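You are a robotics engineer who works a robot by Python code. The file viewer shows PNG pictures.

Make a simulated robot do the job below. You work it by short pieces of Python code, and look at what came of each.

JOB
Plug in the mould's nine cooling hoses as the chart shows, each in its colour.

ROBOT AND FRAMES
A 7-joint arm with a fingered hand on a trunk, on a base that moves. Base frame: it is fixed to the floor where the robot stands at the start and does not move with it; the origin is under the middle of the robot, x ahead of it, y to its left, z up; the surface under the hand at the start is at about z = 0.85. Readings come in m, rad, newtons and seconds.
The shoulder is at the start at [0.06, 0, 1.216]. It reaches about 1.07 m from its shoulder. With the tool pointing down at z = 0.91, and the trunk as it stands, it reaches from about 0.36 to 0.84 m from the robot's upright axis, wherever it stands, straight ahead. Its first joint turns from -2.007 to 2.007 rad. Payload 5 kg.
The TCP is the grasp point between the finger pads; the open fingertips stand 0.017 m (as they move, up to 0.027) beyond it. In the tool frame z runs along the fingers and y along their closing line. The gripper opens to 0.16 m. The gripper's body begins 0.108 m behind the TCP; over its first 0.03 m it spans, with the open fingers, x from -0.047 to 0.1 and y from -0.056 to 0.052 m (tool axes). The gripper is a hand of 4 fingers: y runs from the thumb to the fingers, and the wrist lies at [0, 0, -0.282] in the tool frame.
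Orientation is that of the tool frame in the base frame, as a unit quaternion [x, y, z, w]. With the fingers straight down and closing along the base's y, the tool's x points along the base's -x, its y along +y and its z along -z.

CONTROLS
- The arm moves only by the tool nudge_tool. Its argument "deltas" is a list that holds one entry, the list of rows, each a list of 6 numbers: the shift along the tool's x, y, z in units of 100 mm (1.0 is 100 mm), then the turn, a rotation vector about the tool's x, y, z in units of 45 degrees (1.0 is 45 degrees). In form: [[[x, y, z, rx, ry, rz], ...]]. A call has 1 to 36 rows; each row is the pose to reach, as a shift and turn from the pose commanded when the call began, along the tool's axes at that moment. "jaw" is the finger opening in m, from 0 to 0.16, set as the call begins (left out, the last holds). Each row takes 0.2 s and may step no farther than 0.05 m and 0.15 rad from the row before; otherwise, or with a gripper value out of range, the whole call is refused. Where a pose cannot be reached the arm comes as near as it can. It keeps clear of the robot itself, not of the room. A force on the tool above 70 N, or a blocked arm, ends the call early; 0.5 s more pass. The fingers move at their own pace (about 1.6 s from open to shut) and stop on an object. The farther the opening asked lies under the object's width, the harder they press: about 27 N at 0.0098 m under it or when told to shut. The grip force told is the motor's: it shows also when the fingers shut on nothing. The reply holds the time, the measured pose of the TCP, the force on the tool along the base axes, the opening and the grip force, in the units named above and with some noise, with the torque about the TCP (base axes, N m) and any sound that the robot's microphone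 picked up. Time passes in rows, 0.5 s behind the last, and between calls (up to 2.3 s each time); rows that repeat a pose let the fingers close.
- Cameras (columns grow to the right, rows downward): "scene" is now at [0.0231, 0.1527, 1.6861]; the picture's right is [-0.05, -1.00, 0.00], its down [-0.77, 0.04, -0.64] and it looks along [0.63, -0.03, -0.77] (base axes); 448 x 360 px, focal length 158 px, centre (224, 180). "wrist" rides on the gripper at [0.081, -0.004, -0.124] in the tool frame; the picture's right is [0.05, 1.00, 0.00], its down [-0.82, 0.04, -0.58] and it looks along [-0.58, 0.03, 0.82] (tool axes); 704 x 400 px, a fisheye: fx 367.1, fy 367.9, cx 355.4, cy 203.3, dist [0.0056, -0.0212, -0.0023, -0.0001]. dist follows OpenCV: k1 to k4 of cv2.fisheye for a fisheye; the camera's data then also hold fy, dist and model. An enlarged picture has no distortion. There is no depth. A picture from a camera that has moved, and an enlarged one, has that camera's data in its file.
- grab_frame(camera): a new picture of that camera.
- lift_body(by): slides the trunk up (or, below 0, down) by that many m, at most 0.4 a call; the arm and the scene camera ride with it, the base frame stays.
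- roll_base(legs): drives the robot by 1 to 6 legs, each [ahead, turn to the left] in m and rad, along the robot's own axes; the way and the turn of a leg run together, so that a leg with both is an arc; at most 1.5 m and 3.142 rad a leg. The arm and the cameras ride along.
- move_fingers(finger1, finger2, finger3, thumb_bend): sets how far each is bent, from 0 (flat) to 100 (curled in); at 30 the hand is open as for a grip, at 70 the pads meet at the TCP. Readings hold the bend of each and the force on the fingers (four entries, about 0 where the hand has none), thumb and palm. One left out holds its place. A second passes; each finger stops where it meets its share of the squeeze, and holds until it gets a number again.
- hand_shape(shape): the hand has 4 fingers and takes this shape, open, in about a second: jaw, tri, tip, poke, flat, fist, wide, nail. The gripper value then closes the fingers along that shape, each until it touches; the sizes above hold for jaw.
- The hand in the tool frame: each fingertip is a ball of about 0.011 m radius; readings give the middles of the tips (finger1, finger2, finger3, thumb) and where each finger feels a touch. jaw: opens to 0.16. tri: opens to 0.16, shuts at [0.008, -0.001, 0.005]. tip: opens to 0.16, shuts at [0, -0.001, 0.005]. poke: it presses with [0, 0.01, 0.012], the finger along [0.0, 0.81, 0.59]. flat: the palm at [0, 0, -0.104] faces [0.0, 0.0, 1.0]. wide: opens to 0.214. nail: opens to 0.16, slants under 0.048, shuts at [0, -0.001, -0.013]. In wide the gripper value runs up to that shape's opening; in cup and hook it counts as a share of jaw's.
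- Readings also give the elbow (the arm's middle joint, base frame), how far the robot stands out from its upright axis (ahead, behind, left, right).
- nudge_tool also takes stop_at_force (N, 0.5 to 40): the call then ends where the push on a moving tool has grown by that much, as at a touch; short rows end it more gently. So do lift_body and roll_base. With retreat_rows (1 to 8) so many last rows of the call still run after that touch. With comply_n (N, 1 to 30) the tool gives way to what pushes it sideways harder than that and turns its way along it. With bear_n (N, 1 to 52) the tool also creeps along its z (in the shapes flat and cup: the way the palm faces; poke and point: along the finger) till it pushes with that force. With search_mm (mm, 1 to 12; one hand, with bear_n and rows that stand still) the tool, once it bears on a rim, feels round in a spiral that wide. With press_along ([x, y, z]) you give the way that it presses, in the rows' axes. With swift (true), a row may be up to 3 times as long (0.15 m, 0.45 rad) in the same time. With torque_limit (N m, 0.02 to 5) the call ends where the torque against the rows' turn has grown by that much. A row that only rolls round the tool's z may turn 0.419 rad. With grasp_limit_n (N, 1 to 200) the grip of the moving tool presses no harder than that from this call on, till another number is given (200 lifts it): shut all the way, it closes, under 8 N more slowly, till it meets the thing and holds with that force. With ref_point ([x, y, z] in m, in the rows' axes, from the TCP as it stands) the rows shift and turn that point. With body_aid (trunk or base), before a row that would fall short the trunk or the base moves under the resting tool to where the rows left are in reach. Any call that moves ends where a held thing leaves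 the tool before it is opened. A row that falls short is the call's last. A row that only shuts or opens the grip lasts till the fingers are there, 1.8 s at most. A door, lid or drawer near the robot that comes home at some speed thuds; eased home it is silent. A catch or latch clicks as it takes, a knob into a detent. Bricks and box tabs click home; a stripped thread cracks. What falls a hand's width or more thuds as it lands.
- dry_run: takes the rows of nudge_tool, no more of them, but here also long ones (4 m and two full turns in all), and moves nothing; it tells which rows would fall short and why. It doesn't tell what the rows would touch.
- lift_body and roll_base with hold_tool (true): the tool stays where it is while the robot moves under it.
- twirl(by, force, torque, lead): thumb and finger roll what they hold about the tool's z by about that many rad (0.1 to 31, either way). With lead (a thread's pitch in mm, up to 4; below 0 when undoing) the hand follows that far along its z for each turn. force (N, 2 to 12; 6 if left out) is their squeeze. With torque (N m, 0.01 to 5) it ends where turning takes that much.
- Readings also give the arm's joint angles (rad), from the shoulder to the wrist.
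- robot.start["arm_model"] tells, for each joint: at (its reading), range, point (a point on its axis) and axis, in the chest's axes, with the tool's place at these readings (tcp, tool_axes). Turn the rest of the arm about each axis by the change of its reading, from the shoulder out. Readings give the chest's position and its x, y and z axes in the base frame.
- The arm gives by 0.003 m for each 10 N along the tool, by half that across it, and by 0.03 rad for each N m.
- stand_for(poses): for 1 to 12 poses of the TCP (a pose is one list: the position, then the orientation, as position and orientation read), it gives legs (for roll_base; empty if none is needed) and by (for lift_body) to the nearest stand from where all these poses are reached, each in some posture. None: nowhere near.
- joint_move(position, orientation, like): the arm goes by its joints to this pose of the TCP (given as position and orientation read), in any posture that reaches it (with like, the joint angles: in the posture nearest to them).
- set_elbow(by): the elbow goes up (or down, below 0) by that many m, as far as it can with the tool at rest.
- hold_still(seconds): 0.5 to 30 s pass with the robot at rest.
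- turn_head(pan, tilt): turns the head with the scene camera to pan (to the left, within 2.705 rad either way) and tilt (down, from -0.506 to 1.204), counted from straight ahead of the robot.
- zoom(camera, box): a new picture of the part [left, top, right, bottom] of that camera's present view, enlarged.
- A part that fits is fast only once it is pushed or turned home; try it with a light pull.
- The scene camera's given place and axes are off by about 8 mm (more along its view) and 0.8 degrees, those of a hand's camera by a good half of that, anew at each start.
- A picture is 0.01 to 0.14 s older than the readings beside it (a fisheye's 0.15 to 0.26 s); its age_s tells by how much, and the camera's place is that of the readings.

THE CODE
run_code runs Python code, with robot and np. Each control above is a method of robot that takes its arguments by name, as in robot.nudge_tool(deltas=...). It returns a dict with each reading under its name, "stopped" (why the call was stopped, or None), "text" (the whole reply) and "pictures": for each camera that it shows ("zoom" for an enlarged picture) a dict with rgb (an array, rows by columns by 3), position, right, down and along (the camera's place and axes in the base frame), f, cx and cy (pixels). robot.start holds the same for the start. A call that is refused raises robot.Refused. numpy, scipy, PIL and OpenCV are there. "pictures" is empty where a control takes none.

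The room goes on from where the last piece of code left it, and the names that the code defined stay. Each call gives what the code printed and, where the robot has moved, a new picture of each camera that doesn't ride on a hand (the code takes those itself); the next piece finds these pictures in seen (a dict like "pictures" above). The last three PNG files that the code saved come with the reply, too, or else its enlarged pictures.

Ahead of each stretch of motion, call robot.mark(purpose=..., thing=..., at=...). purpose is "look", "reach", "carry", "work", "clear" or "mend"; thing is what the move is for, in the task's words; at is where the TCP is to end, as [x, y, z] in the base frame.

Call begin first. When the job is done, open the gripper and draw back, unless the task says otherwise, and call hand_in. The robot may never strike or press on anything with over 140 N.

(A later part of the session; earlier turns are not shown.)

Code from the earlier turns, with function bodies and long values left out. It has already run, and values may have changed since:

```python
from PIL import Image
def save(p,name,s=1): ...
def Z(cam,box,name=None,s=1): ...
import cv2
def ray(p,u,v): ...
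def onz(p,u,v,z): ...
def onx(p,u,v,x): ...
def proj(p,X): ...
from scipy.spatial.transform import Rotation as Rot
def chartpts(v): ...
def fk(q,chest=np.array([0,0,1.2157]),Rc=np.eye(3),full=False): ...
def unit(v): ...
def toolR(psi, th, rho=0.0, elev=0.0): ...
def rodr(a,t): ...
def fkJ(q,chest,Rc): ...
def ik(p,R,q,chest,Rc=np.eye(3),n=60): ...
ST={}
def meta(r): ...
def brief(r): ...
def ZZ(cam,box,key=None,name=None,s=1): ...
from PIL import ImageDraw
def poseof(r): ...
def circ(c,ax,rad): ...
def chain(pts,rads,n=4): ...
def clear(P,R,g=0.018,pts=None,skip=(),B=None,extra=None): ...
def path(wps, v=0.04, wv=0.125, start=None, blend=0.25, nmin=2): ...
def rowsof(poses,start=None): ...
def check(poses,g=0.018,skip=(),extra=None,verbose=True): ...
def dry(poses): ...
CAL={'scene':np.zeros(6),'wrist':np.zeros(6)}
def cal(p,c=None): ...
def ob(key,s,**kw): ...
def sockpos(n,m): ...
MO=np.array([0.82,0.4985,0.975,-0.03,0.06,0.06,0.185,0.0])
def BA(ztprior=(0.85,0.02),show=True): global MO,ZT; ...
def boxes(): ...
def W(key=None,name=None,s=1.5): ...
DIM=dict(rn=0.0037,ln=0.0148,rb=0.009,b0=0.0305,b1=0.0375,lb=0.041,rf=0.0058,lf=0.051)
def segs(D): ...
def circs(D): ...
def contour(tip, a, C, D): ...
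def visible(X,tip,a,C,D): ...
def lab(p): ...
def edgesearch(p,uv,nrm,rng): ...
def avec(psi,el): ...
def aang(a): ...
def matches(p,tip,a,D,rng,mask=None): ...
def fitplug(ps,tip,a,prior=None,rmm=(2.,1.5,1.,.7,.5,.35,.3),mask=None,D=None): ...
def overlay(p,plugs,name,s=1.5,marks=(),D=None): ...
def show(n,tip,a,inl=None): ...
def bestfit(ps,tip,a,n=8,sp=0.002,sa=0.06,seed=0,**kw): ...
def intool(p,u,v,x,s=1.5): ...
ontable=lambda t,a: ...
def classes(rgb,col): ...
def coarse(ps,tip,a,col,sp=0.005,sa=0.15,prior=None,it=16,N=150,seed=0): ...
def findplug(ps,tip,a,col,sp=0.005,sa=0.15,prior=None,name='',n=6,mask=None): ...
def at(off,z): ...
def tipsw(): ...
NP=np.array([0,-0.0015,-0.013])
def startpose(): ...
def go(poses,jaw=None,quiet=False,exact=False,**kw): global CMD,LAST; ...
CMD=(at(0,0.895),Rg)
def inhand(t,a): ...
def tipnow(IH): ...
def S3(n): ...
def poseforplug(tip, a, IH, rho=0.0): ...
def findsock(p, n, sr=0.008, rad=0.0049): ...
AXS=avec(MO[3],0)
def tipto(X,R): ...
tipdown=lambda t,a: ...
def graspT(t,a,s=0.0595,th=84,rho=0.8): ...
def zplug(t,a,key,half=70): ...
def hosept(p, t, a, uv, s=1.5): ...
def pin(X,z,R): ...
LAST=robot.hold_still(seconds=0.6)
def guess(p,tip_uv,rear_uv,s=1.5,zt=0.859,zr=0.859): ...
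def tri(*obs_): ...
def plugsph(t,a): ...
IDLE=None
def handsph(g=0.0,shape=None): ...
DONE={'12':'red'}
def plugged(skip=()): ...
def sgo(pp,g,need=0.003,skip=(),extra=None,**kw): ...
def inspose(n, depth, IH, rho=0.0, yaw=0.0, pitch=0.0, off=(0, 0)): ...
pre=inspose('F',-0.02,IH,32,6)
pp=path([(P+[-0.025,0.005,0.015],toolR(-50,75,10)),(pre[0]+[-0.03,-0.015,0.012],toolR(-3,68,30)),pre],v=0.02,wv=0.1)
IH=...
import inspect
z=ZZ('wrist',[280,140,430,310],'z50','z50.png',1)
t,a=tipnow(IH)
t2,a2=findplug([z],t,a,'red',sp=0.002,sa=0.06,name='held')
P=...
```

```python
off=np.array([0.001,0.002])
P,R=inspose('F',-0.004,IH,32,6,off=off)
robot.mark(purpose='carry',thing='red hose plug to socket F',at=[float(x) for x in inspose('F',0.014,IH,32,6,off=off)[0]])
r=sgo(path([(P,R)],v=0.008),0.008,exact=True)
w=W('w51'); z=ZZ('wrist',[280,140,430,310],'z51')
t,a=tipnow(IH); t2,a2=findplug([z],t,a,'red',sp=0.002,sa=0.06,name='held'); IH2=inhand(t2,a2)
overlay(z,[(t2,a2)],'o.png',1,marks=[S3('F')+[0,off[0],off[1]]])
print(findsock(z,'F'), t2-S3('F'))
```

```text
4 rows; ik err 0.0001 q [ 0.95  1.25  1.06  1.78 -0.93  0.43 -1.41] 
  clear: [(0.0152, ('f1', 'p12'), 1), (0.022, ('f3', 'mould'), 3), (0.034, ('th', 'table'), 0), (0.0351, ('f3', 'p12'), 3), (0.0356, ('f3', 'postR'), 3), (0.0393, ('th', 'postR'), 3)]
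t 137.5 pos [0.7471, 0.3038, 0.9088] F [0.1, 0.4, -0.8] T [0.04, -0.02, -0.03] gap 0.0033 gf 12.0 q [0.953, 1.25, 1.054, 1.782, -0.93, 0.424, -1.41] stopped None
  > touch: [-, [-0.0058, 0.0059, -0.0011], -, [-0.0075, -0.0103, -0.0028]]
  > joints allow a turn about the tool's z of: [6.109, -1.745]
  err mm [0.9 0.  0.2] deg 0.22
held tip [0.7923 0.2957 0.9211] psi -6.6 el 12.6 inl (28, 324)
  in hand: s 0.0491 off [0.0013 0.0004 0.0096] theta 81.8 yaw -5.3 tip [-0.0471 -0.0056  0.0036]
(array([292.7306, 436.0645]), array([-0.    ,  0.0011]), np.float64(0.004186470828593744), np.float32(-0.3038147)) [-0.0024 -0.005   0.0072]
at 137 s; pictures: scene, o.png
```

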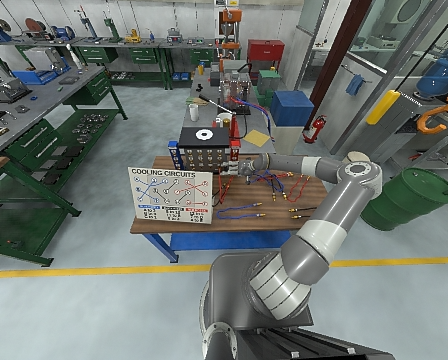

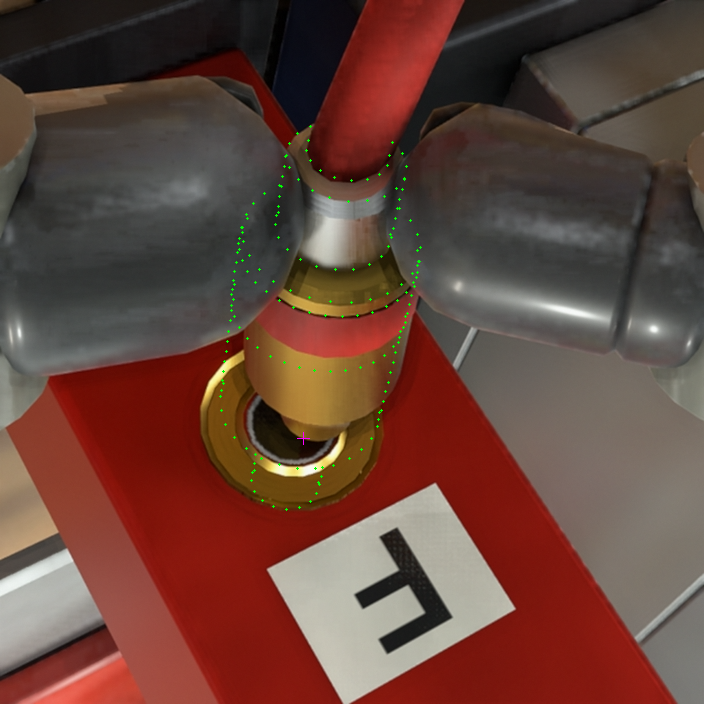

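```python
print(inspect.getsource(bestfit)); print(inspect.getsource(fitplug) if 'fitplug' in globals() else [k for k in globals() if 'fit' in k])
z=ZZ('wrist',[280,140,430,310],'z52')
t,a=tipnow(IH)
t2,a2,inl=bestfit([z],t,a,n=6,sp=0.0005,sa=0.015,rmm=(.7,.5,.35,.3,.25)); show('held',t2,a2,inl); IH2=inhand(t2,a2)
im=overlay(z,[(t2,a2)],None,1,marks=[S3('F')+[0,off[0],off[1]]])
def ring(p,c,r,n=40):
    e1=np.cross([0,0,1],AXS); th=np.linspace(0,2*np.pi,n,endpoint=False); return proj(cal(p),c+r*(np.cos(th)[:,None]*e1+np.sin(th)[:,None]*np.array([0,0,1.])))
d=ImageDraw.Draw(im)
for rr in (0.0054,0.0120):
    for u,v in ring(z,S3('F')+[0,off[0],off[1]],rr): d.ellipse([u-1,v-1,u+1,v+1],fill='cyan')
im.save('o.png'); print(t2-S3('F'))
```

```text
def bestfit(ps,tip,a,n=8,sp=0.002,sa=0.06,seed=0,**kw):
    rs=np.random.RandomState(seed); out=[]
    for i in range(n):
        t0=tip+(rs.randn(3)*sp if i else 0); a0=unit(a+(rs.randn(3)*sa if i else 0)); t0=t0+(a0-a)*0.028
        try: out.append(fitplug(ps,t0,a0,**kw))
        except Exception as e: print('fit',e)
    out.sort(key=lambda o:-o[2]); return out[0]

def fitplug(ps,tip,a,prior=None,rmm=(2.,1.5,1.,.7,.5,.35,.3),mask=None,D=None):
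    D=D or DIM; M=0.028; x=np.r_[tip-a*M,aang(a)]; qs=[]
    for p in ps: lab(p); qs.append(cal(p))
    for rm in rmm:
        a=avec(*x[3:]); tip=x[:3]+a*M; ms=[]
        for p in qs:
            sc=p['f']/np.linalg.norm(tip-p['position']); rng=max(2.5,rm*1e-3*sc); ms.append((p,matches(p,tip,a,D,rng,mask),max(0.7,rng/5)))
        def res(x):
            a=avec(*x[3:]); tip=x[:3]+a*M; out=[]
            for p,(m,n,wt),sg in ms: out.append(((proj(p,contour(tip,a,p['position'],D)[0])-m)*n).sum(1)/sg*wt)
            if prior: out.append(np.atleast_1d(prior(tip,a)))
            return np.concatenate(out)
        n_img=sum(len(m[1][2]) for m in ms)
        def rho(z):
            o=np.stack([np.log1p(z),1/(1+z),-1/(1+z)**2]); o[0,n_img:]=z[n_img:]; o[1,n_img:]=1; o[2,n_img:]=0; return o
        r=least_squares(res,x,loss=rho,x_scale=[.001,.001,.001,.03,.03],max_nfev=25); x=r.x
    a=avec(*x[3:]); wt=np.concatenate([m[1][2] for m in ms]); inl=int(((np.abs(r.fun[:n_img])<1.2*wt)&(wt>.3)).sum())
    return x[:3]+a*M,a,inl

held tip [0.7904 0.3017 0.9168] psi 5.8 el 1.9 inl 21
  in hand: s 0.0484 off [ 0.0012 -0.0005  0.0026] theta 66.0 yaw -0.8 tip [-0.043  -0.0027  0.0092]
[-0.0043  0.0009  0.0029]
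at 137 s; pictures: o.png
```

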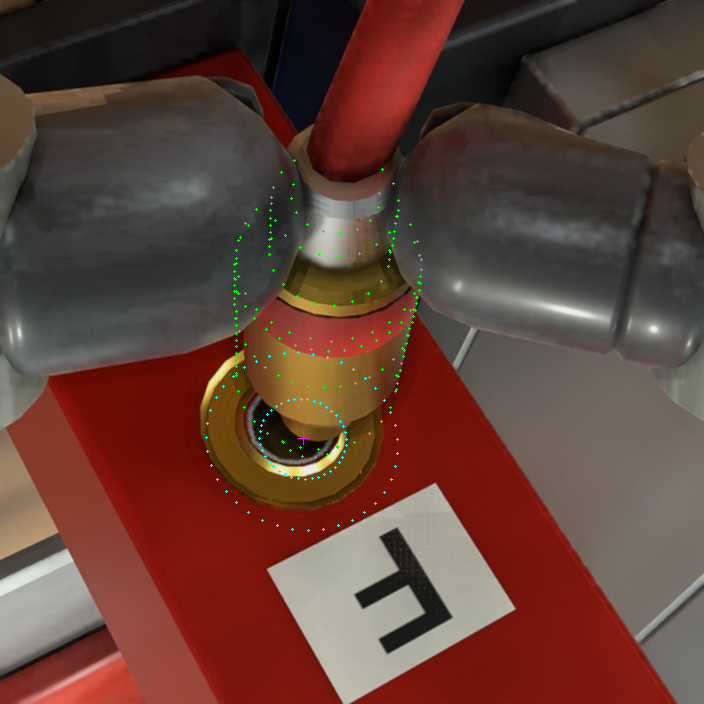

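```python
for k in ('z50','z51','z52','w50','w51'):
    p=ST[k]; print(k,p['position'],p['along'],p['right'],p.get('age_s'),p['meta'])
P,R=poseof(LAST); p=ST['w51']; print(R.T@(np.array(p['position'])-P), R.T@np.array(p['along']), R.T@np.array(p['right']))
print(CAL, CMD)
```

```text
z50 [0.6063 0.2402 0.9648] [ 0.8367  0.4004 -0.3737] [-0.1803  0.8456  0.5024] 0.2 {'position': [0.7283, 0.3024, 0.905], 'orientation': [-0.009, 0.936, 0.283, 0.208], 'chest position': [0.0443, 0.2521, 1.216], 'chest axes': [[1.0, 0.0083, 0.0], [-0.0083, 1.0, 0.0], [0.0, 0.0, 1.0]], 'head pan, tilt': [-0.047, 0.883], 'robot x, y, heading': [0.0428, 0.257, 0.009], 'joint angles': [0.984, 1.237, 1.044, 1.84, -0.939, 0.382, -1.4]}
z51 [0.6244 0.244  0.969 ] [ 0.8356  0.3933 -0.3836] [-0.1651  0.8457  0.5073] 0.2 {'position': [0.7471, 0.3038, 0.9088], 'orientation': [-0.002, 0.938, 0.282, 0.203], 'chest position': [0.0445, 0.2521, 1.2159], 'chest axes': [[1.0, 0.0084, -0.0002], [-0.0084, 1.0, 0.0001], [0.0002, -0.0001, 1.0]], 'head pan, tilt': [-0.047, 0.883], 'robot x, y, heading': [0.0428, 0.257, 0.009], 'joint angles': [0.953, 1.25, 1.054, 1.782, -0.93, 0.424, -1.41]}
z52 [0.6244 0.244  0.969 ] [ 0.8356  0.3933 -0.3836] [-0.1651  0.8457  0.5073] 0.2 {'position': [0.7471, 0.3038, 0.9088], 'orientation': [-0.002, 0.938, 0.282, 0.203], 'chest position': [0.0445, 0.2521, 1.2159], 'chest axes': [[1.0, 0.0084, -0.0002], [-0.0084, 1.0, 0.0001], [0.0002, -0.0001, 1.0]], 'head pan, tilt': [-0.047, 0.883], 'robot x, y, heading': [0.0428, 0.257, 0.009], 'joint angles': [0.953, 1.25, 1.054, 1.782, -0.93, 0.424, -1.41]}
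w50 [0.6063 0.2402 0.9648] [ 0.8367  0.4004 -0.3737] [-0.1803  0.8456  0.5024] 0.2 {'position': [0.7283, 0.3024, 0.905], 'orientation': [-0.009, 0.936, 0.283, 0.208], 'chest position': [0.0443, 0.2521, 1.216], 'chest axes': [[1.0, 0.0083, 0.0], [-0.0083, 1.0, 0.0], [0.0, 0.0, 1.0]], 'head pan, tilt': [-0.047, 0.883], 'robot x, y, heading': [0.0428, 0.257, 0.009], 'joint angles': [0.984, 1.237, 1.044, 1.84, -0.939, 0.382, -1.4]}
w51 [0.6244 0.244  0.969 ] [ 0.8356  0.3933 -0.3836] [-0.1651  0.8457  0.5073] 0.2 {'position': [0.7471, 0.3038, 0.9088], 'orientation': [-0.002, 0.938, 0.282, 0.203], 'chest position': [0.0445, 0.2521, 1.2159], 'chest axes': [[1.0, 0.0084, -0.0002], [-0.0084, 1.0, 0.0001], [0.0002, -0.0001, 1.0]], 'head pan, tilt': [-0.047, 0.883], 'robot x, y, heading': [0.0428, 0.257, 0.009], 'joint angles': [0.953, 1.25, 1.054, 1.782, -0.93, 0.424, -1.41]}
[ 0.083  -0.004  -0.1239] [-0.5768  0.0295  0.8164] [0.0514 0.9986 0.0003]
{'scene': array([-0.0015, -0.0018, -0.0099, -0.0148,  0.0142, -0.0163]), 'wrist': array([-0.0007,  0.0045,  0.0033, -0.003 ,  0.0034, -0.0029])} (array([0.7462, 0.3038, 0.9086]), array([[-0.9184, -0.1197,  0.3771],
       [ 0.1073,  0.8421,  0.5286],
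       [-0.3808,  0.5259, -0.7605]]))
at 137 s; pictures: none, as the robot has not moved
```

```python
out=[];ks=[]
for k,p in ST.items():
    if p.get('cam')=='wrist' and 'meta' in p:
        P,R=poseof(p['meta']); Rc=np.stack([p['right'],p['down'],p['along']],1); U,_,Vt=np.linalg.svd(Rc); Rc=U@Vt
        out.append(np.r_[R.T@(np.array(p['position'])-P),Rot.from_matrix(R.T@Rc).as_rotvec()]); ks.append(k)
out=np.array(out); print(len(out),np.median(out,0),out.std(0))
for k,o in list(zip(ks,out))[-14:]: print(k,np.round((o-np.median(out,0))*1000,1))
t,a=tipnow(IH); overlay(z,[(t,a)],'o.png',1)
print(t,a)
```

```text
84 [ 0.0811 -0.0043 -0.1242 -0.4909 -0.467   1.467 ] [0.001  0.001  0.001  0.0015 0.0017 0.0014]
w44 [ 1.4  0.1 -1.2 -0.2 -1.1 -0.4]
w44_a [ 1.4  0.1 -1.2 -0.2 -1.1 -0.4]
w45_a [-0.3 -0.7 -0.4  1.2 -0.3  2.6]
w46_a [-1.  -1.8 -0.6 -1.2  3.5  1.4]
w47_a [-1.2 -1.7 -0.7  0.8  3.5  1.2]
w48_a [ 0.   0.9 -2.   0.7  1.2  1.8]
w48 [ 0.   0.9 -2.   0.7  1.2  1.8]
w49_a [ 0.5  0.  -0.9  3.2 -1.5 -1.1]
w49 [ 0.5  0.  -0.9  3.2 -1.5 -1.1]
w50 [ 0.5  0.  -0.9  3.2 -1.5 -1.1]
z50 [ 0.5  0.  -0.9  3.2 -1.5 -1.1]
w51 [1.9 0.3 0.3 0.  0.3 0. ]
z51 [1.9 0.3 0.3 0.  0.3 0. ]
z52 [1.9 0.3 0.3 0.  0.3 0. ]
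[0.7915 0.3017 0.9161] [0.9949 0.0828 0.0569]
at 137 s; pictures: o.png
```

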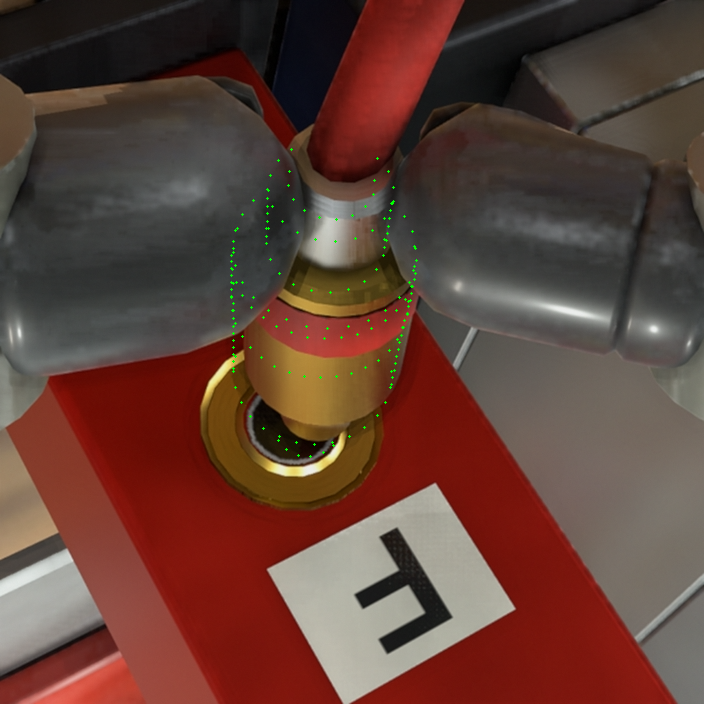

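```python
MNT=np.median(out,0); MNT=out.mean(0)
def toolofpic(p):
    Rc=np.stack([p['right'],p['down'],p['along']],1); U,_,Vt=np.linalg.svd(Rc); Rc=U@Vt
    R=Rc@Rot.from_rotvec(MNT[3:]).as_matrix().T; return np.array(p['position'])-R@MNT[:3],R
def inhandp(p,t,a,quiet=False):
    P,R=toolofpic(p); pc=P+R@NP; s=(t-pc)@a; at_=R.T@a
    if not quiet: print('  in hand: s %.4f'%s,'off',R.T@(t-a*s-pc),'theta %.1f yaw %.1f'%(np.degrees(np.arctan2(-at_[0],at_[2])),np.degrees(np.arcsin(at_[1]))),'tip',R.T@(t-P))
    return R.T@(t-P),at_
def tippic(p,IH):
    P,R=toolofpic(p); return P+R@IH[0],R@IH[1]
t50,a50=np.array([0.7726,0.3007,0.9129]),avec(np.radians(5.4),np.radians(4.1))
t50,a50,inl=bestfit([ST['z50']],t50,a50,n=4,sp=0.0003,sa=0.01,rmm=(.5,.35,.3,.25)); print(inl)
IH=inhandp(ST['z50'],t50,a50)
t,a=tippic(z,IH); t2,a2,inl=bestfit([z],t,a,n=4,sp=0.0003,sa=0.01,rmm=(.5,.35,.3,.25)); print(inl); IH2=inhandp(z,t2,a2)
E1=np.cross([0,0,1],AXS); E2=np.array([0,0,1.])
def rect(p,c,h=0.02,n=201):
    g=np.linspace(-h,h,n); Y,Zz=np.meshgrid(g,g)
    uv=proj(cal(p),(c+Y[...,None]*E1+Zz[...,None]*E2).reshape(-1,3)).reshape(n,n,2).astype(np.float32)
    return cv2.remap(p['rgb'],uv[...,0],uv[...,1],cv2.INTER_LINEAR),uv
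ims=[rect(ST[k],S3('F'),0.02,401)[0][::-1,::-1] for k in('z50','z52')]
Image.fromarray(np.hstack(ims)).resize((1604,802)).save('r.png')
overlay(z,[(t2,a2)],'o.png',1); print(t2-S3('F'))
```

```text
57
  in hand: s 0.0500 off [ 0.0021 -0.0005  0.005 ] theta 67.8 yaw -0.9 tip [-0.0443 -0.0029  0.0109]
55
  in hand: s 0.0505 off [0.0023 0.0001 0.0058] theta 68.3 yaw -1.4 tip [-0.0446 -0.0026  0.0114]
[-0.0036  0.0027  0.0011]
at 137 s; pictures: r.png, o.png
```

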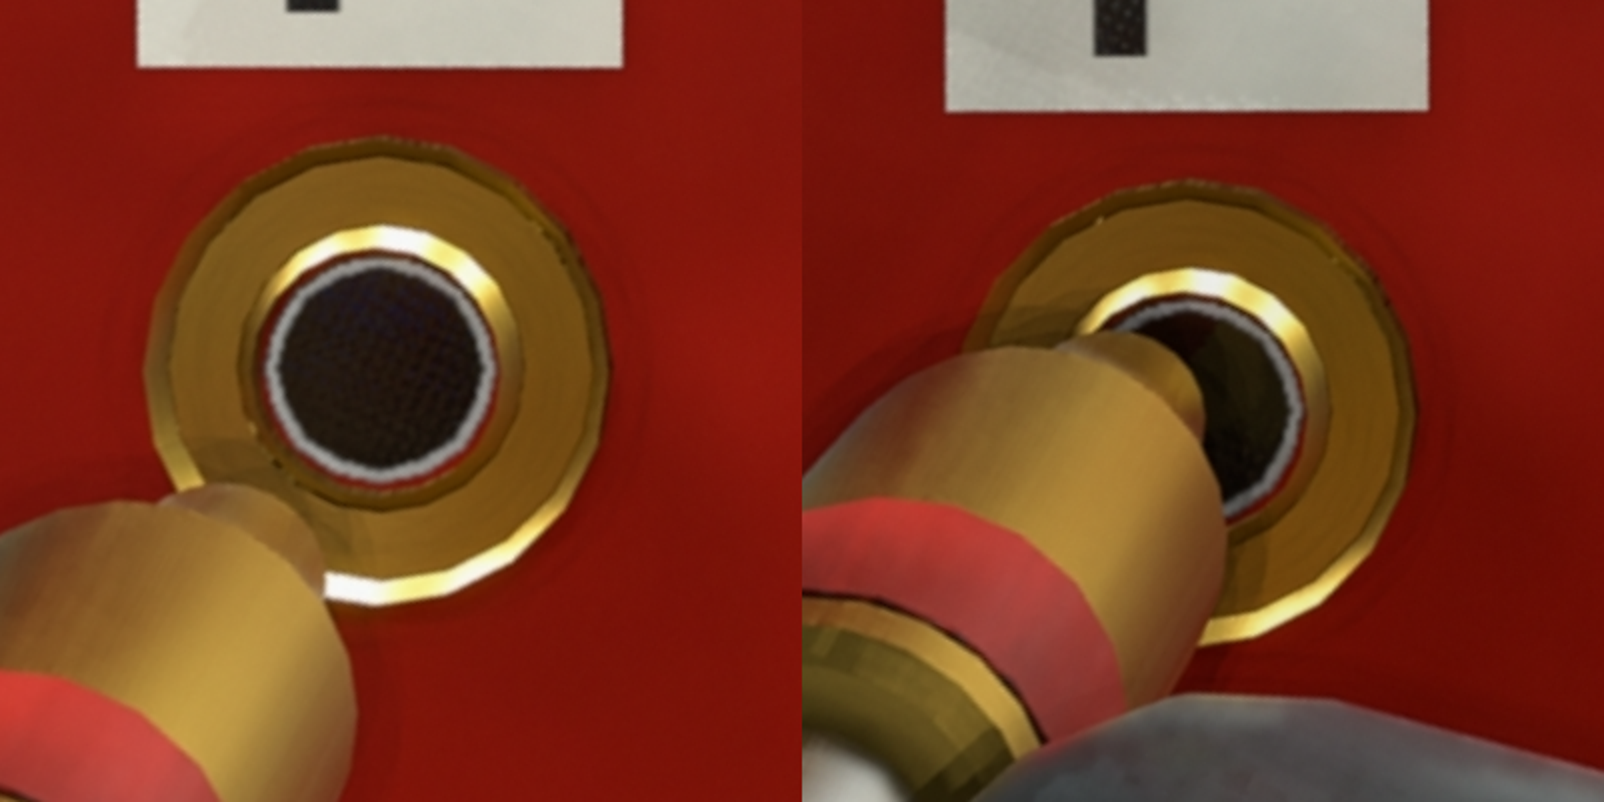

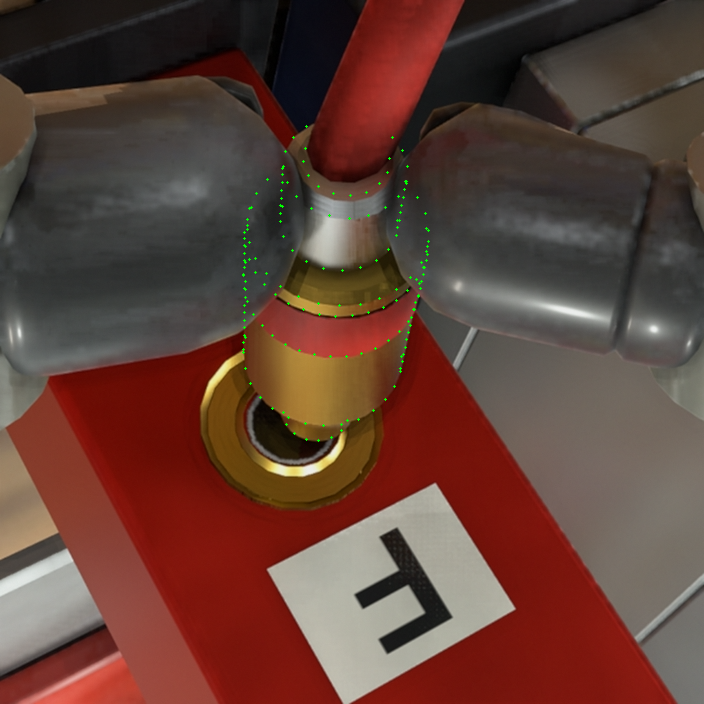

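```python
P0,R0=CMD
d=np.array([0,-0.002,-0.0013])
pp=[(P0+d+AXS*x,R0) for x in (0.0,0.002,0.005,0.008,0.011,0.014,0.017,0.019,0.021,0.023)]
robot.mark(purpose='work',thing='push red plug into socket F',at=[float(x) for x in pp[-1][0]])
r=go(pp,exact=True,stop_at_force=28)
tipsw()
w=W('w53','w53.png',1.3); z=ZZ('wrist',[280,140,430,310],'z53','z53.png')
```

```text
t 139.7 pos [0.7596, 0.3035, 0.9046] F [-21.3, 1.4, -2.9] T [-0.03, -0.05, -0.09] gap 0.0031 gf 26.8 q [0.93, 1.283, 1.063, 1.717, -0.925, 0.478, -1.452] stopped None
  > touch: [-, [-0.0048, 0.0056, -0.0034], -, [-0.0057, -0.0093, -0.0044]]
  > joints allow a turn about the tool's z of: [6.109, -1.745]
  err mm [-9.6  1.8 -2.7] deg 0.67
[[0.0296, 0.0942, 0.0048], [-0.0003, 0.0131, -0.0112], [-0.0304, 0.0953, 0.0051], [-0.0005, -0.0174, -0.0131]] [0.1, 30.1, 0.0, 0.0, 30.0, 0.1] z [0.94, 0.9202, 0.9625, 0.9055]
at 140 s; pictures: scene, w53.png, z53.png
```

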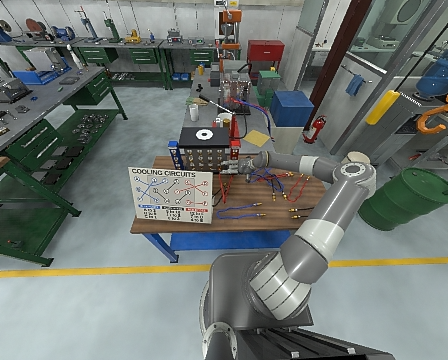

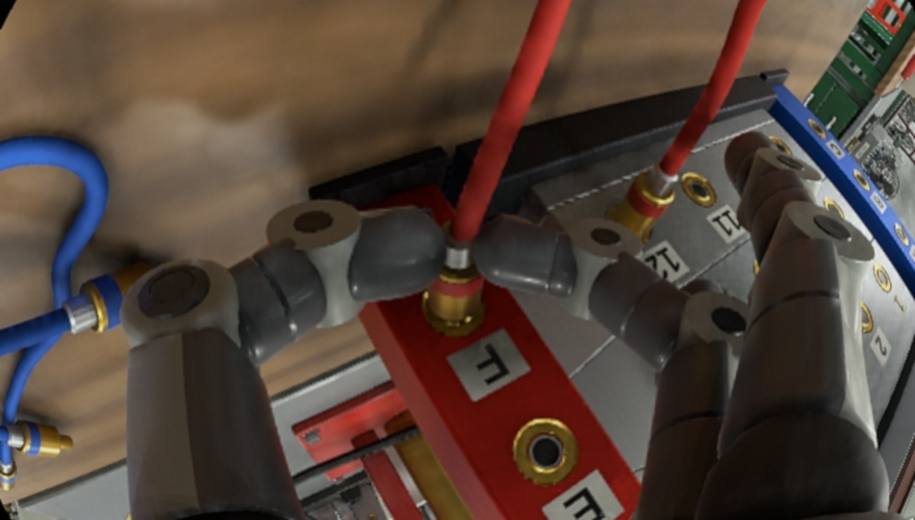

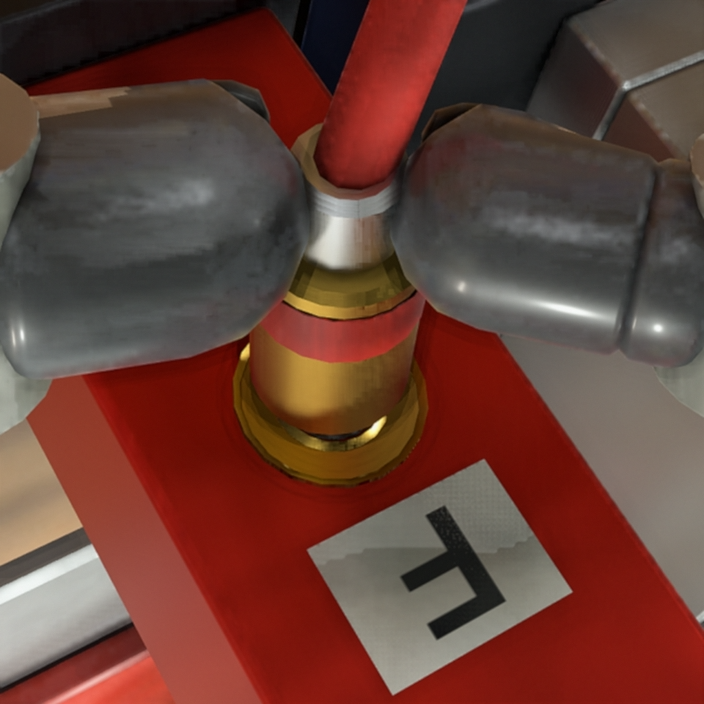

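```python
t,a=tippic(z,IH); t2,a2,inl=bestfit([z],t,a,n=6,sp=0.0006,sa=0.02,rmm=(.7,.5,.35,.3,.25)); show('F',t2,a2,inl); IH2=inhandp(z,t2,a2); print(t2-S3('F'))
overlay(z,[(t2,a2)],'o.png',1)
P,R=poseof(LAST); print([P+R@np.array(f) for f in LAST['fingertips']])
```

```text
F tip [0.8062 0.3026 0.9115] psi 3.3 el 4.1 inl 22
  in hand: s 0.0532 off [0.0027 0.0002 0.0074] theta 69.8 yaw -1.6 tip [-0.0472 -0.0028  0.0128]
[ 0.0115  0.0019 -0.0023]
[array([0.7234, 0.3884, 0.94  ]), array([0.7543, 0.3085, 0.9202]), array([0.7787, 0.3829, 0.9625]), array([0.7572, 0.2819, 0.9055])]
at 140 s; pictures: o.png
```

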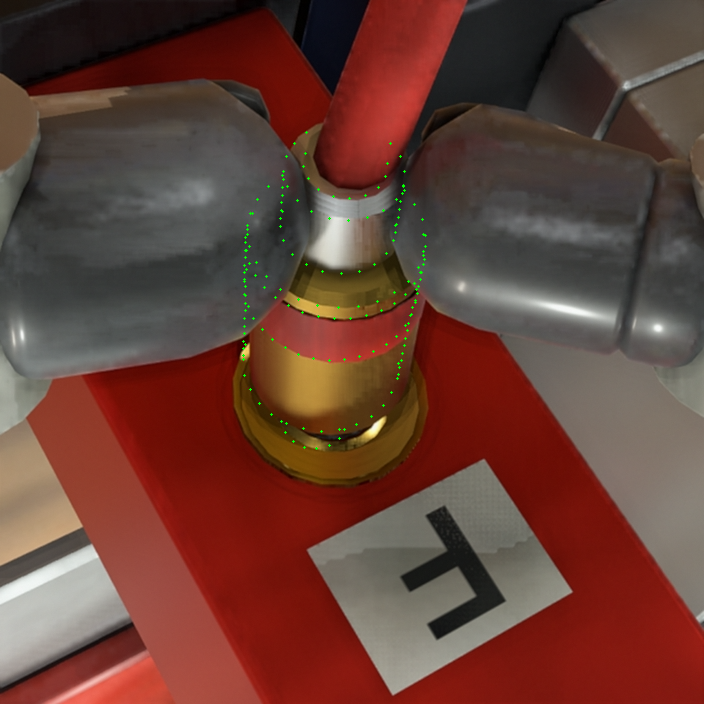

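```python
P0,R0=CMD
pp=[(P0+AXS*x,R0) for x in (0.0015,0.003,0.0045)]
r=go(pp,exact=True,stop_at_force=12)
tipsw()
z=ZZ('wrist',[280,140,430,310],'z54','z54.png')
```

```text
t 140.6 pos [0.7619, 0.3029, 0.9047] F [-29.8, -1.2, -3.0] T [0.02, -0.09, -0.26] gap 0.0032 gf 26.9 q [0.923, 1.285, 1.063, 1.709, -0.923, 0.485, -1.452] stopped None
  > touch: [-, [-0.0048, 0.0065, -0.0049], -, [-0.0063, -0.0091, -0.0063]]
  > joints allow a turn about the tool's z of: [6.109, -1.745]
  err mm [-11.8   1.2  -2.6] deg 0.70
[[0.0296, 0.0942, 0.0048], [-0.0003, 0.0131, -0.0112], [-0.0304, 0.0953, 0.0051], [0.0003, -0.0167, -0.0135]] [0.0, 31.5, 0.0, 0.1, 35.0, 0.1] z [0.94, 0.9203, 0.9625, 0.9061]
at 141 s; pictures: scene, z54.png
```

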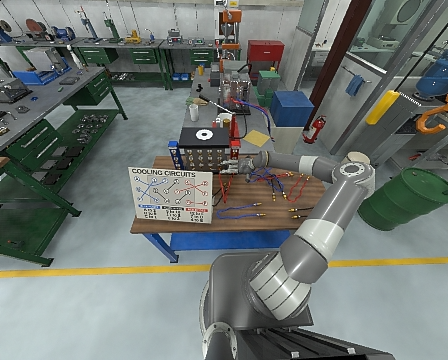

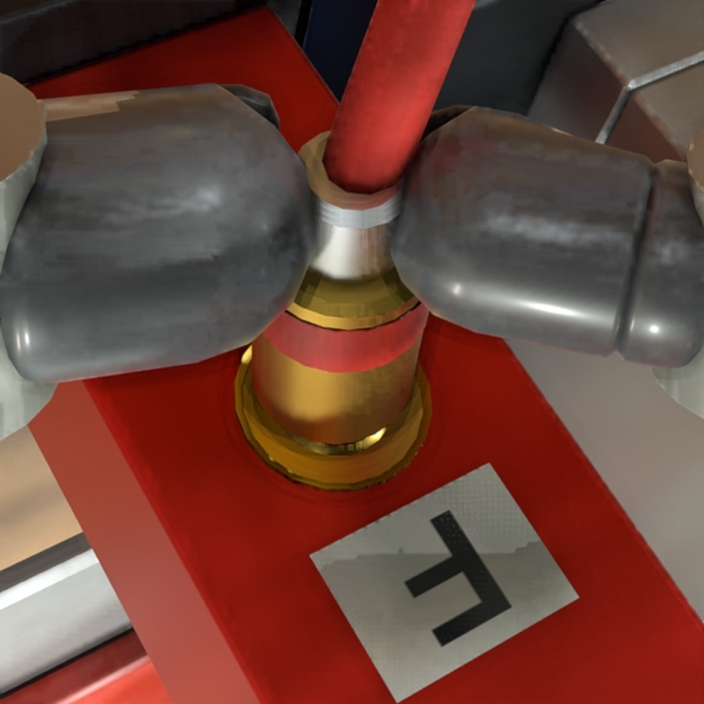

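```python
print(DIM)
z=ST['z54']
t,a=tippic(z,IH)
for sd in range(4):
    t2,a2,inl=bestfit([z],t+AXS*0.001,a,n=8,sp=0.0008,sa=0.03,seed=sd,rmm=(1,.7,.5,.35,.3,.25)); show('F',t2,a2,inl)
overlay(z,[(t2,a2)],'o.png',1)
Image.fromarray(rect(z,S3('F'),0.02,401)[0][::-1,::-1]).resize((802,802)).save('r.png')
```

```text
{'rn': 0.004, 'ln': 0.0142, 'rb': 0.009, 'b0': 0.0313, 'b1': 0.0394, 'lb': 0.0423, 'rf': 0.0058, 'lf': 0.0523}
F tip [0.8028 0.3018 0.9125] psi 3.6 el -0.3 inl 22
F tip [0.8026 0.3022 0.9157] psi 4.0 el 3.6 inl 47
F tip [0.8064 0.3032 0.9125] psi 4.5 el 2.9 inl 20
F tip [0.8039 0.3038 0.9134] psi 5.5 el 1.4 inl 26
at 141 s; pictures: o.png, r.png
```

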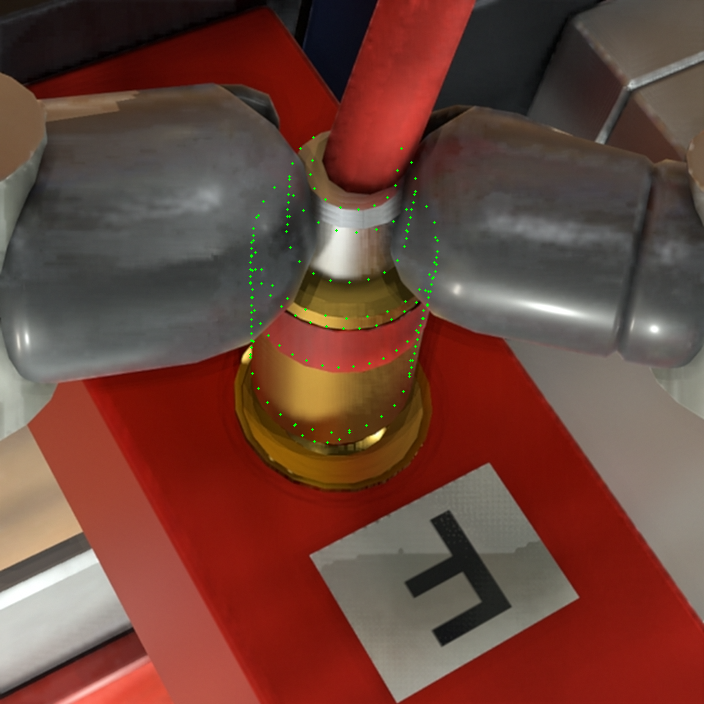

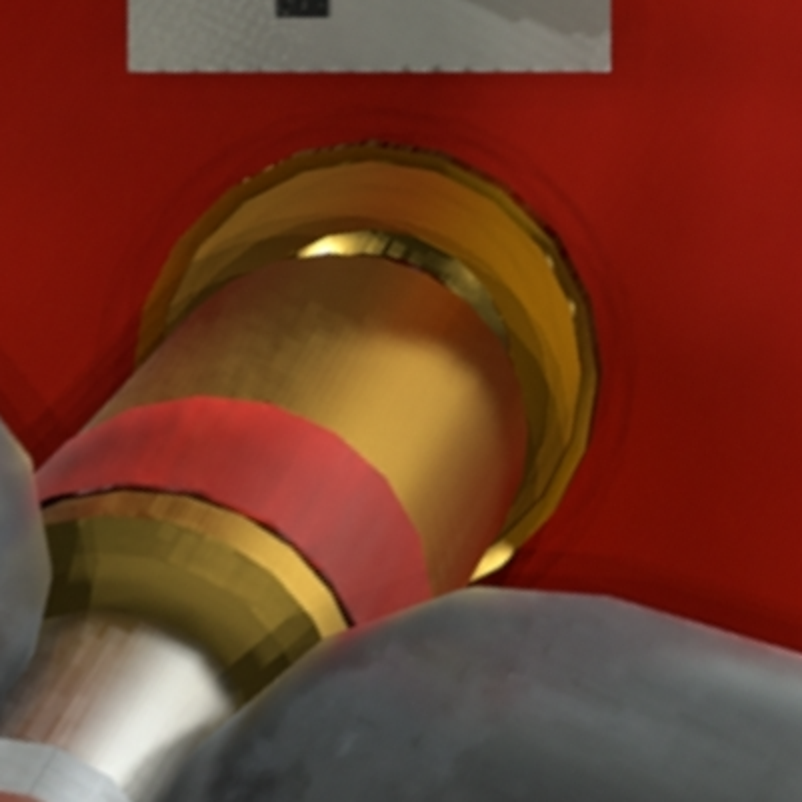

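```python
P0,R0=CMD
d=np.array([0,0.0035,0.003])
pp=[(P0-AXS*0.003+d*0.3,R0),(P0-AXS*0.005+d*0.7,R0),(P0-AXS*0.004+d,R0),(P0-AXS*0.002+d,R0),(P0+d,R0)]
r=go(pp,exact=True)
tipsw()
z=ZZ('wrist',[280,140,430,310],'z55','z55.png')
```

```text
t 141.9 pos [0.7667, 0.3059, 0.9077] F [-20.6, -2.3, -6.8] T [0.07, 0.09, -0.29] gap 0.003 gf 27.4 q [0.915, 1.281, 1.061, 1.7, -0.92, 0.485, -1.443] stopped None
  > touch: [-, [-0.003, 0.0051, -0.0055], [-0.0389, 0.0941, 0.008], [-0.0064, -0.0091, -0.0046]]
  > joints allow a turn about the tool's z of: [6.109, -1.745]
  > heard: snap
  err mm [-7.   0.7 -2.6] deg 1.11
[[0.0296, 0.0942, 0.0048], [-0.0003, 0.0131, -0.0112], [-0.0304, 0.0953, 0.0051], [0.0001, -0.0168, -0.013]] [0.0, 26.3, 0.4, 0.0, 41.0, 0.0] z [0.9434, 0.9233, 0.9657, 0.9086]
at 142 s; pictures: scene, z55.png
```

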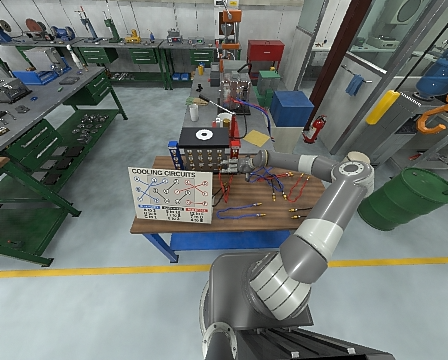

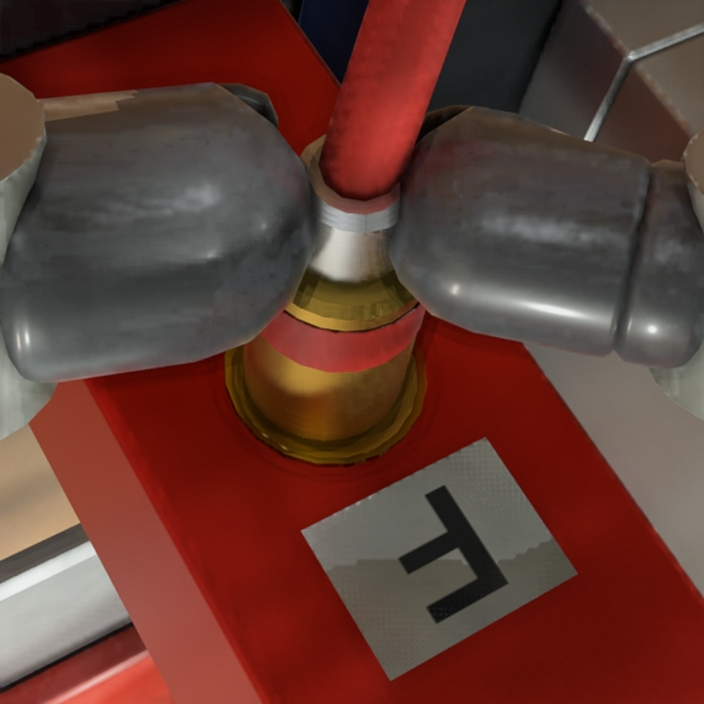

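```python
P0,R0=CMD
robot.mark(purpose='work',thing='light pull on the red plug in F',at=[float(x) for x in P0-AXS*0.011+[0,-0.001,-0.002]])
pp=[(P0-AXS*0.005+[0,-0.0005,-0.001],R0),(P0-AXS*0.011+[0,-0.001,-0.002],R0)]
r=go(pp,exact=True)
z=ZZ('wrist',[280,140,430,310],'z56','z56.png')
w=W('w56','w56.png',1.3)
```

```text
t 142.5 pos [0.7662, 0.3058, 0.9076] F [2.4, 2.2, -3.3] T [0.01, 0.16, -0.14] gap 0.0024 gf 27.1 q [0.923, 1.272, 1.059, 1.719, -0.922, 0.464, -1.436] stopped None
  > touch: [-, [-0.0029, 0.0054, -0.0057], -, [-0.0076, -0.0094, -0.0058]]
  > joints allow a turn about the tool's z of: [6.109, -1.745]
  err mm [ 3.5  1.6 -0.7] deg 0.66
at 143 s; pictures: scene, z56.png, w56.png
```

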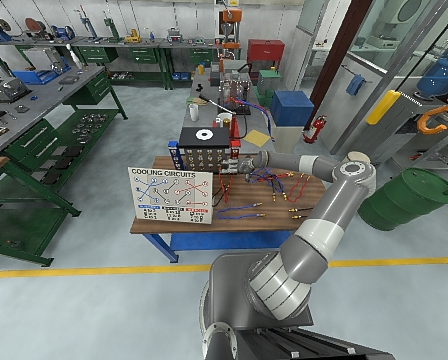

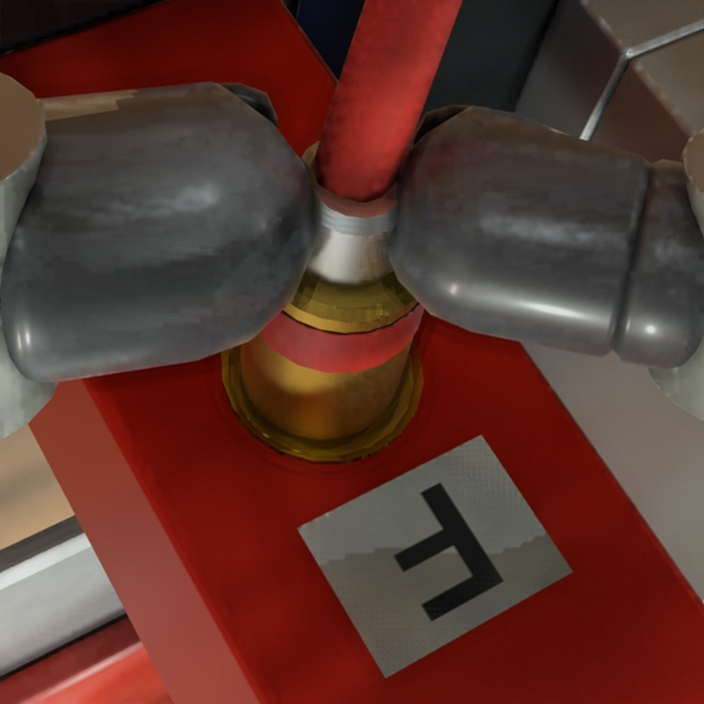

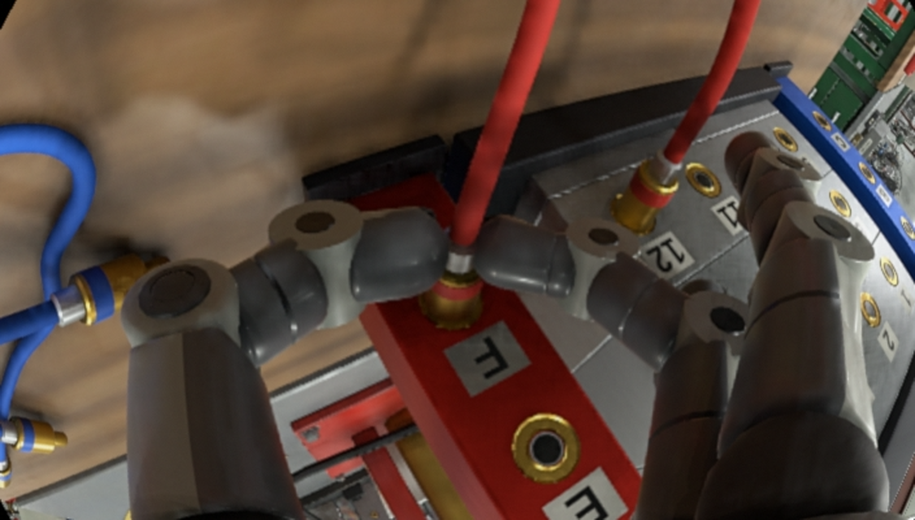

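```python
DONE['F']='red'
P0,R0=poseof(LAST)
R1_=toolR(-25,86,0)
P1=P0-R0[:,2]*0.045
P2=np.array([0.665,0.30,1.02])
robot.mark(purpose='clear',thing='red plug in F',at=[float(x) for x in P2])
pp=[(P0-AXS*0.002,R0),(P0-AXS*0.002,R0)]+path([(P1,R0),(P2,R1_)],start=(P0-AXS*0.002,R0),v=0.035)
r=sgo(pp,0.024,need=0.001,skip=('pF',),jaw=0.024)
w=W('w57','w57.png',1.5)
s=ZZ('scene',[190,130,330,240],'s57','s57.png',1.5)
```

```text
12 rows; ik err 0.0000 q [ 0.5   0.66  0.79  1.78 -0.92  1.05 -0.84] 
  clear: [(0.0136, ('f3', 'mould'), 0), (0.0215, ('th', 'postR'), 0), (0.0244, ('f3', 'postR'), 0), (0.0289, ('f2', 'postR'), 0), (0.0316, ('th', 'table'), 0), (0.0358, ('f3', 'top'), 6)]
t 145.4 pos [0.664, 0.2994, 1.0205] F [-0.4, -0.2, 0.3] T [0.05, -0.02, 0.0] gap 0.0243 gf 0.1 q [0.52, 0.665, 0.81, 1.787, -0.946, 1.063, -0.829] stopped None
  > joints allow a turn about the tool's z of: [5.934, -2.269]
  err mm [-1.  -0.6  0.5] deg 0.25
at 145 s; pictures: scene, w57.png, s57.png
```

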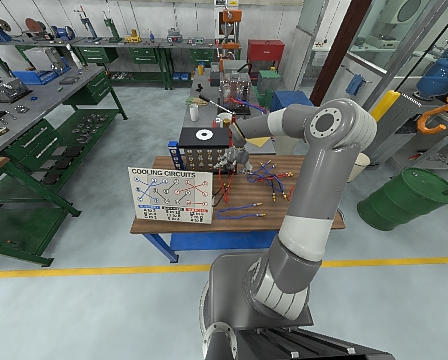

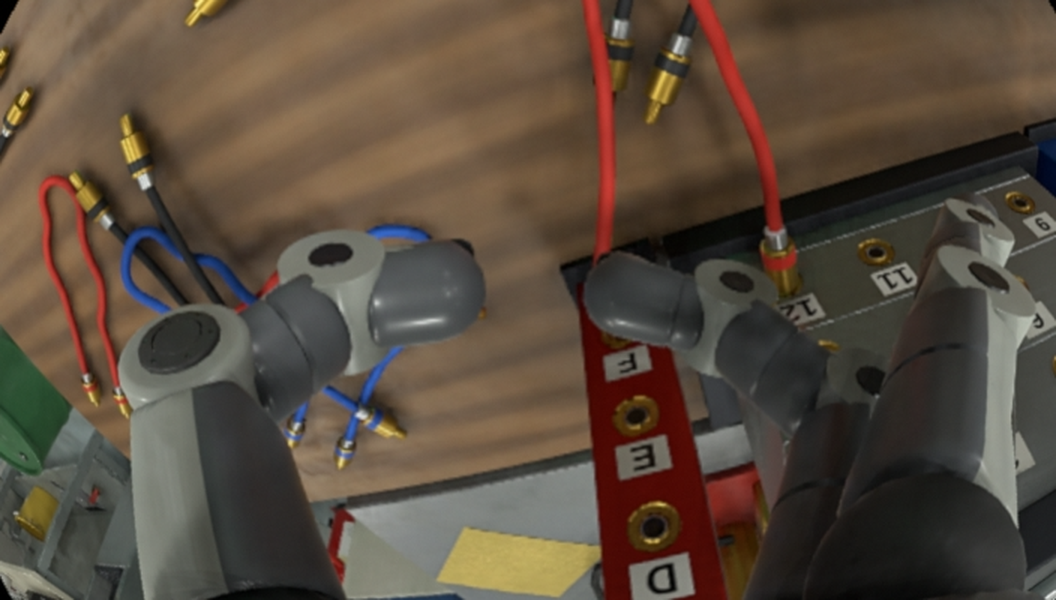

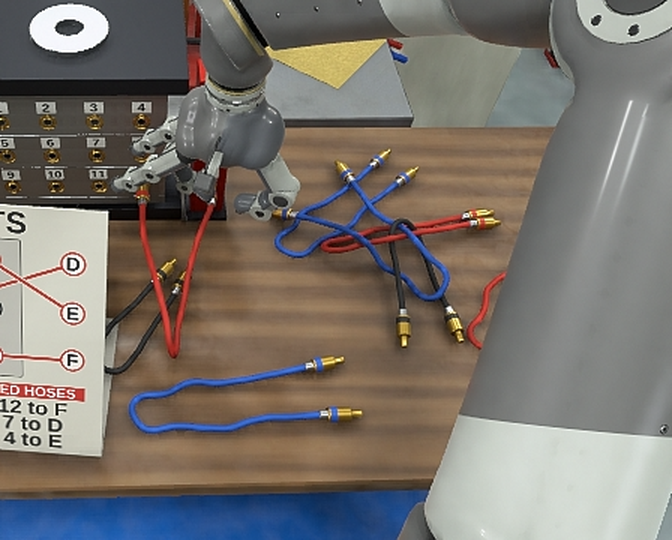

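```python
def ortho(ps,x0,x1,y0,y1,z=0.855,res=0.0005,name=None,grid=0.05):
    xs=np.arange(x1,x0,-res); ys=np.arange(y1,y0,-res); X,Y=np.meshgrid(xs,ys,indexing='ij'); Pw=np.stack([X,Y,np.full_like(X,z)],-1).reshape(-1,3)
    out=np.zeros(X.shape+(3,),np.uint8)
    for p in ps[::-1]:
        q=cal(p); uv=proj(q,Pw).reshape(X.shape+(2,)).astype(np.float32); h,w=p['rgb'].shape[:2]
        ok=(uv[...,0]>=0)&(uv[...,0]<w-1)&(uv[...,1]>=0)&(uv[...,1]<h-1)&(((Pw-q['position'])@q['along']).reshape(X.shape)>0.01)
        im=cv2.remap(p['rgb'],uv[...,0],uv[...,1],cv2.INTER_LINEAR); out[ok]=im[ok]
    im=Image.fromarray(out); d=ImageDraw.Draw(im)
    for x in np.arange(np.ceil(x0/grid)*grid,x1,grid):
        for y in np.arange(np.ceil(y0/grid)*grid,y1,grid):
            u,v=(y1-y)/res,(x1-x)/res; d.line([u-3,v,u+3,v],fill='yellow'); d.line([u,v-3,u,v+3],fill='yellow')
        d.text((2,(x1-x)/res-5),'%.2f'%x,fill='yellow')
    for y in np.arange(np.ceil(y0/grid)*grid,y1,grid): d.text(((y1-y)/res-10,2),'%.2f'%y,fill='yellow')
    if name: im.save(name)
    return im
s1=ZZ('scene',[200,160,260,225],'s58'); s2=ZZ('scene',[240,150,300,215],'s59')
ortho([s1,s2],0.40,0.95,-0.15,0.55,name='m1.png',res=0.0006)
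ortho([ST['w57']],0.50,0.95,-0.15,0.60,name='m2.png',res=0.0007)
print([k for k in ST])
```

```text
['s0_mould', 's0_h1', 's0_h2', 's0_h3', 'w0_h1', 'w0_h2', 'w0', 's1_mould', 's1_h1', 's1_h2', 's1_chart', 'w1', 'w1_h1', 'w1_h2', 'w1_post', 'p1', 'p2', 'p3', 'p4', 'p5', 'pa', 'pb', 'pw', 'w2', 'w2_a', 'w2_b', 'w3', 'w3_a', 's3', 'w4', 'w4_a', 's4', 'w5_a', 'w6_a', 's6', 'w7_a', 's7', 'w8', 'w8_a', 's8', 'w9', 'w9_a', 's9', 'w10', 's10', 'w11', 's11', 'w12', 's12', 'w13', 's13', 'w13_a', 'w14_a', 'w14', 's14', 'w15_a', 's15', 'w16', 'w16_a', 's16', 'w17', 's17', 'w18', 's18', 'w19', 's19', 'w19_a', 'w20', 's20', 'w21_a', 'w22_a', 'w23', 'w23_a', 's23', 'w24', 'w24_a', 'w25_a', 'w26_a', 's26', 'w27', 'w27_a', 's27', 'w28', 's28', 'w28_s', 'w29', 's29', 'w29_a', 'w30_a', 'w31_a', 'w32_a', 'w33_a', 's33', 's33b', 'w34', 's34', 'w34_a', 'w35', 'w35_a', 's35', 'w36', 'w36_a', 's36', 'w37', 'w37_a', 's37', 'w38', 'w38_a', 's38', 'w39', 'w39_a', 's39', 'w40', 's40', 'w41', 'w42', 's42', 'w42_a', 's43', 'w44', 'w44_a', 'w45_a', 'w46_a', 'w47_a', 'w48_a', 'w48', 's48', 'w49_a', 'w49', 'w50', 'z50', 'w51', 'z51', 'z52', 'w53', 'z53', 'z54', 'z55', 'z56', 'w56', 'w57', 's57', 's58', 's59']
at 145 s; pictures: m1.png, m2.png
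```

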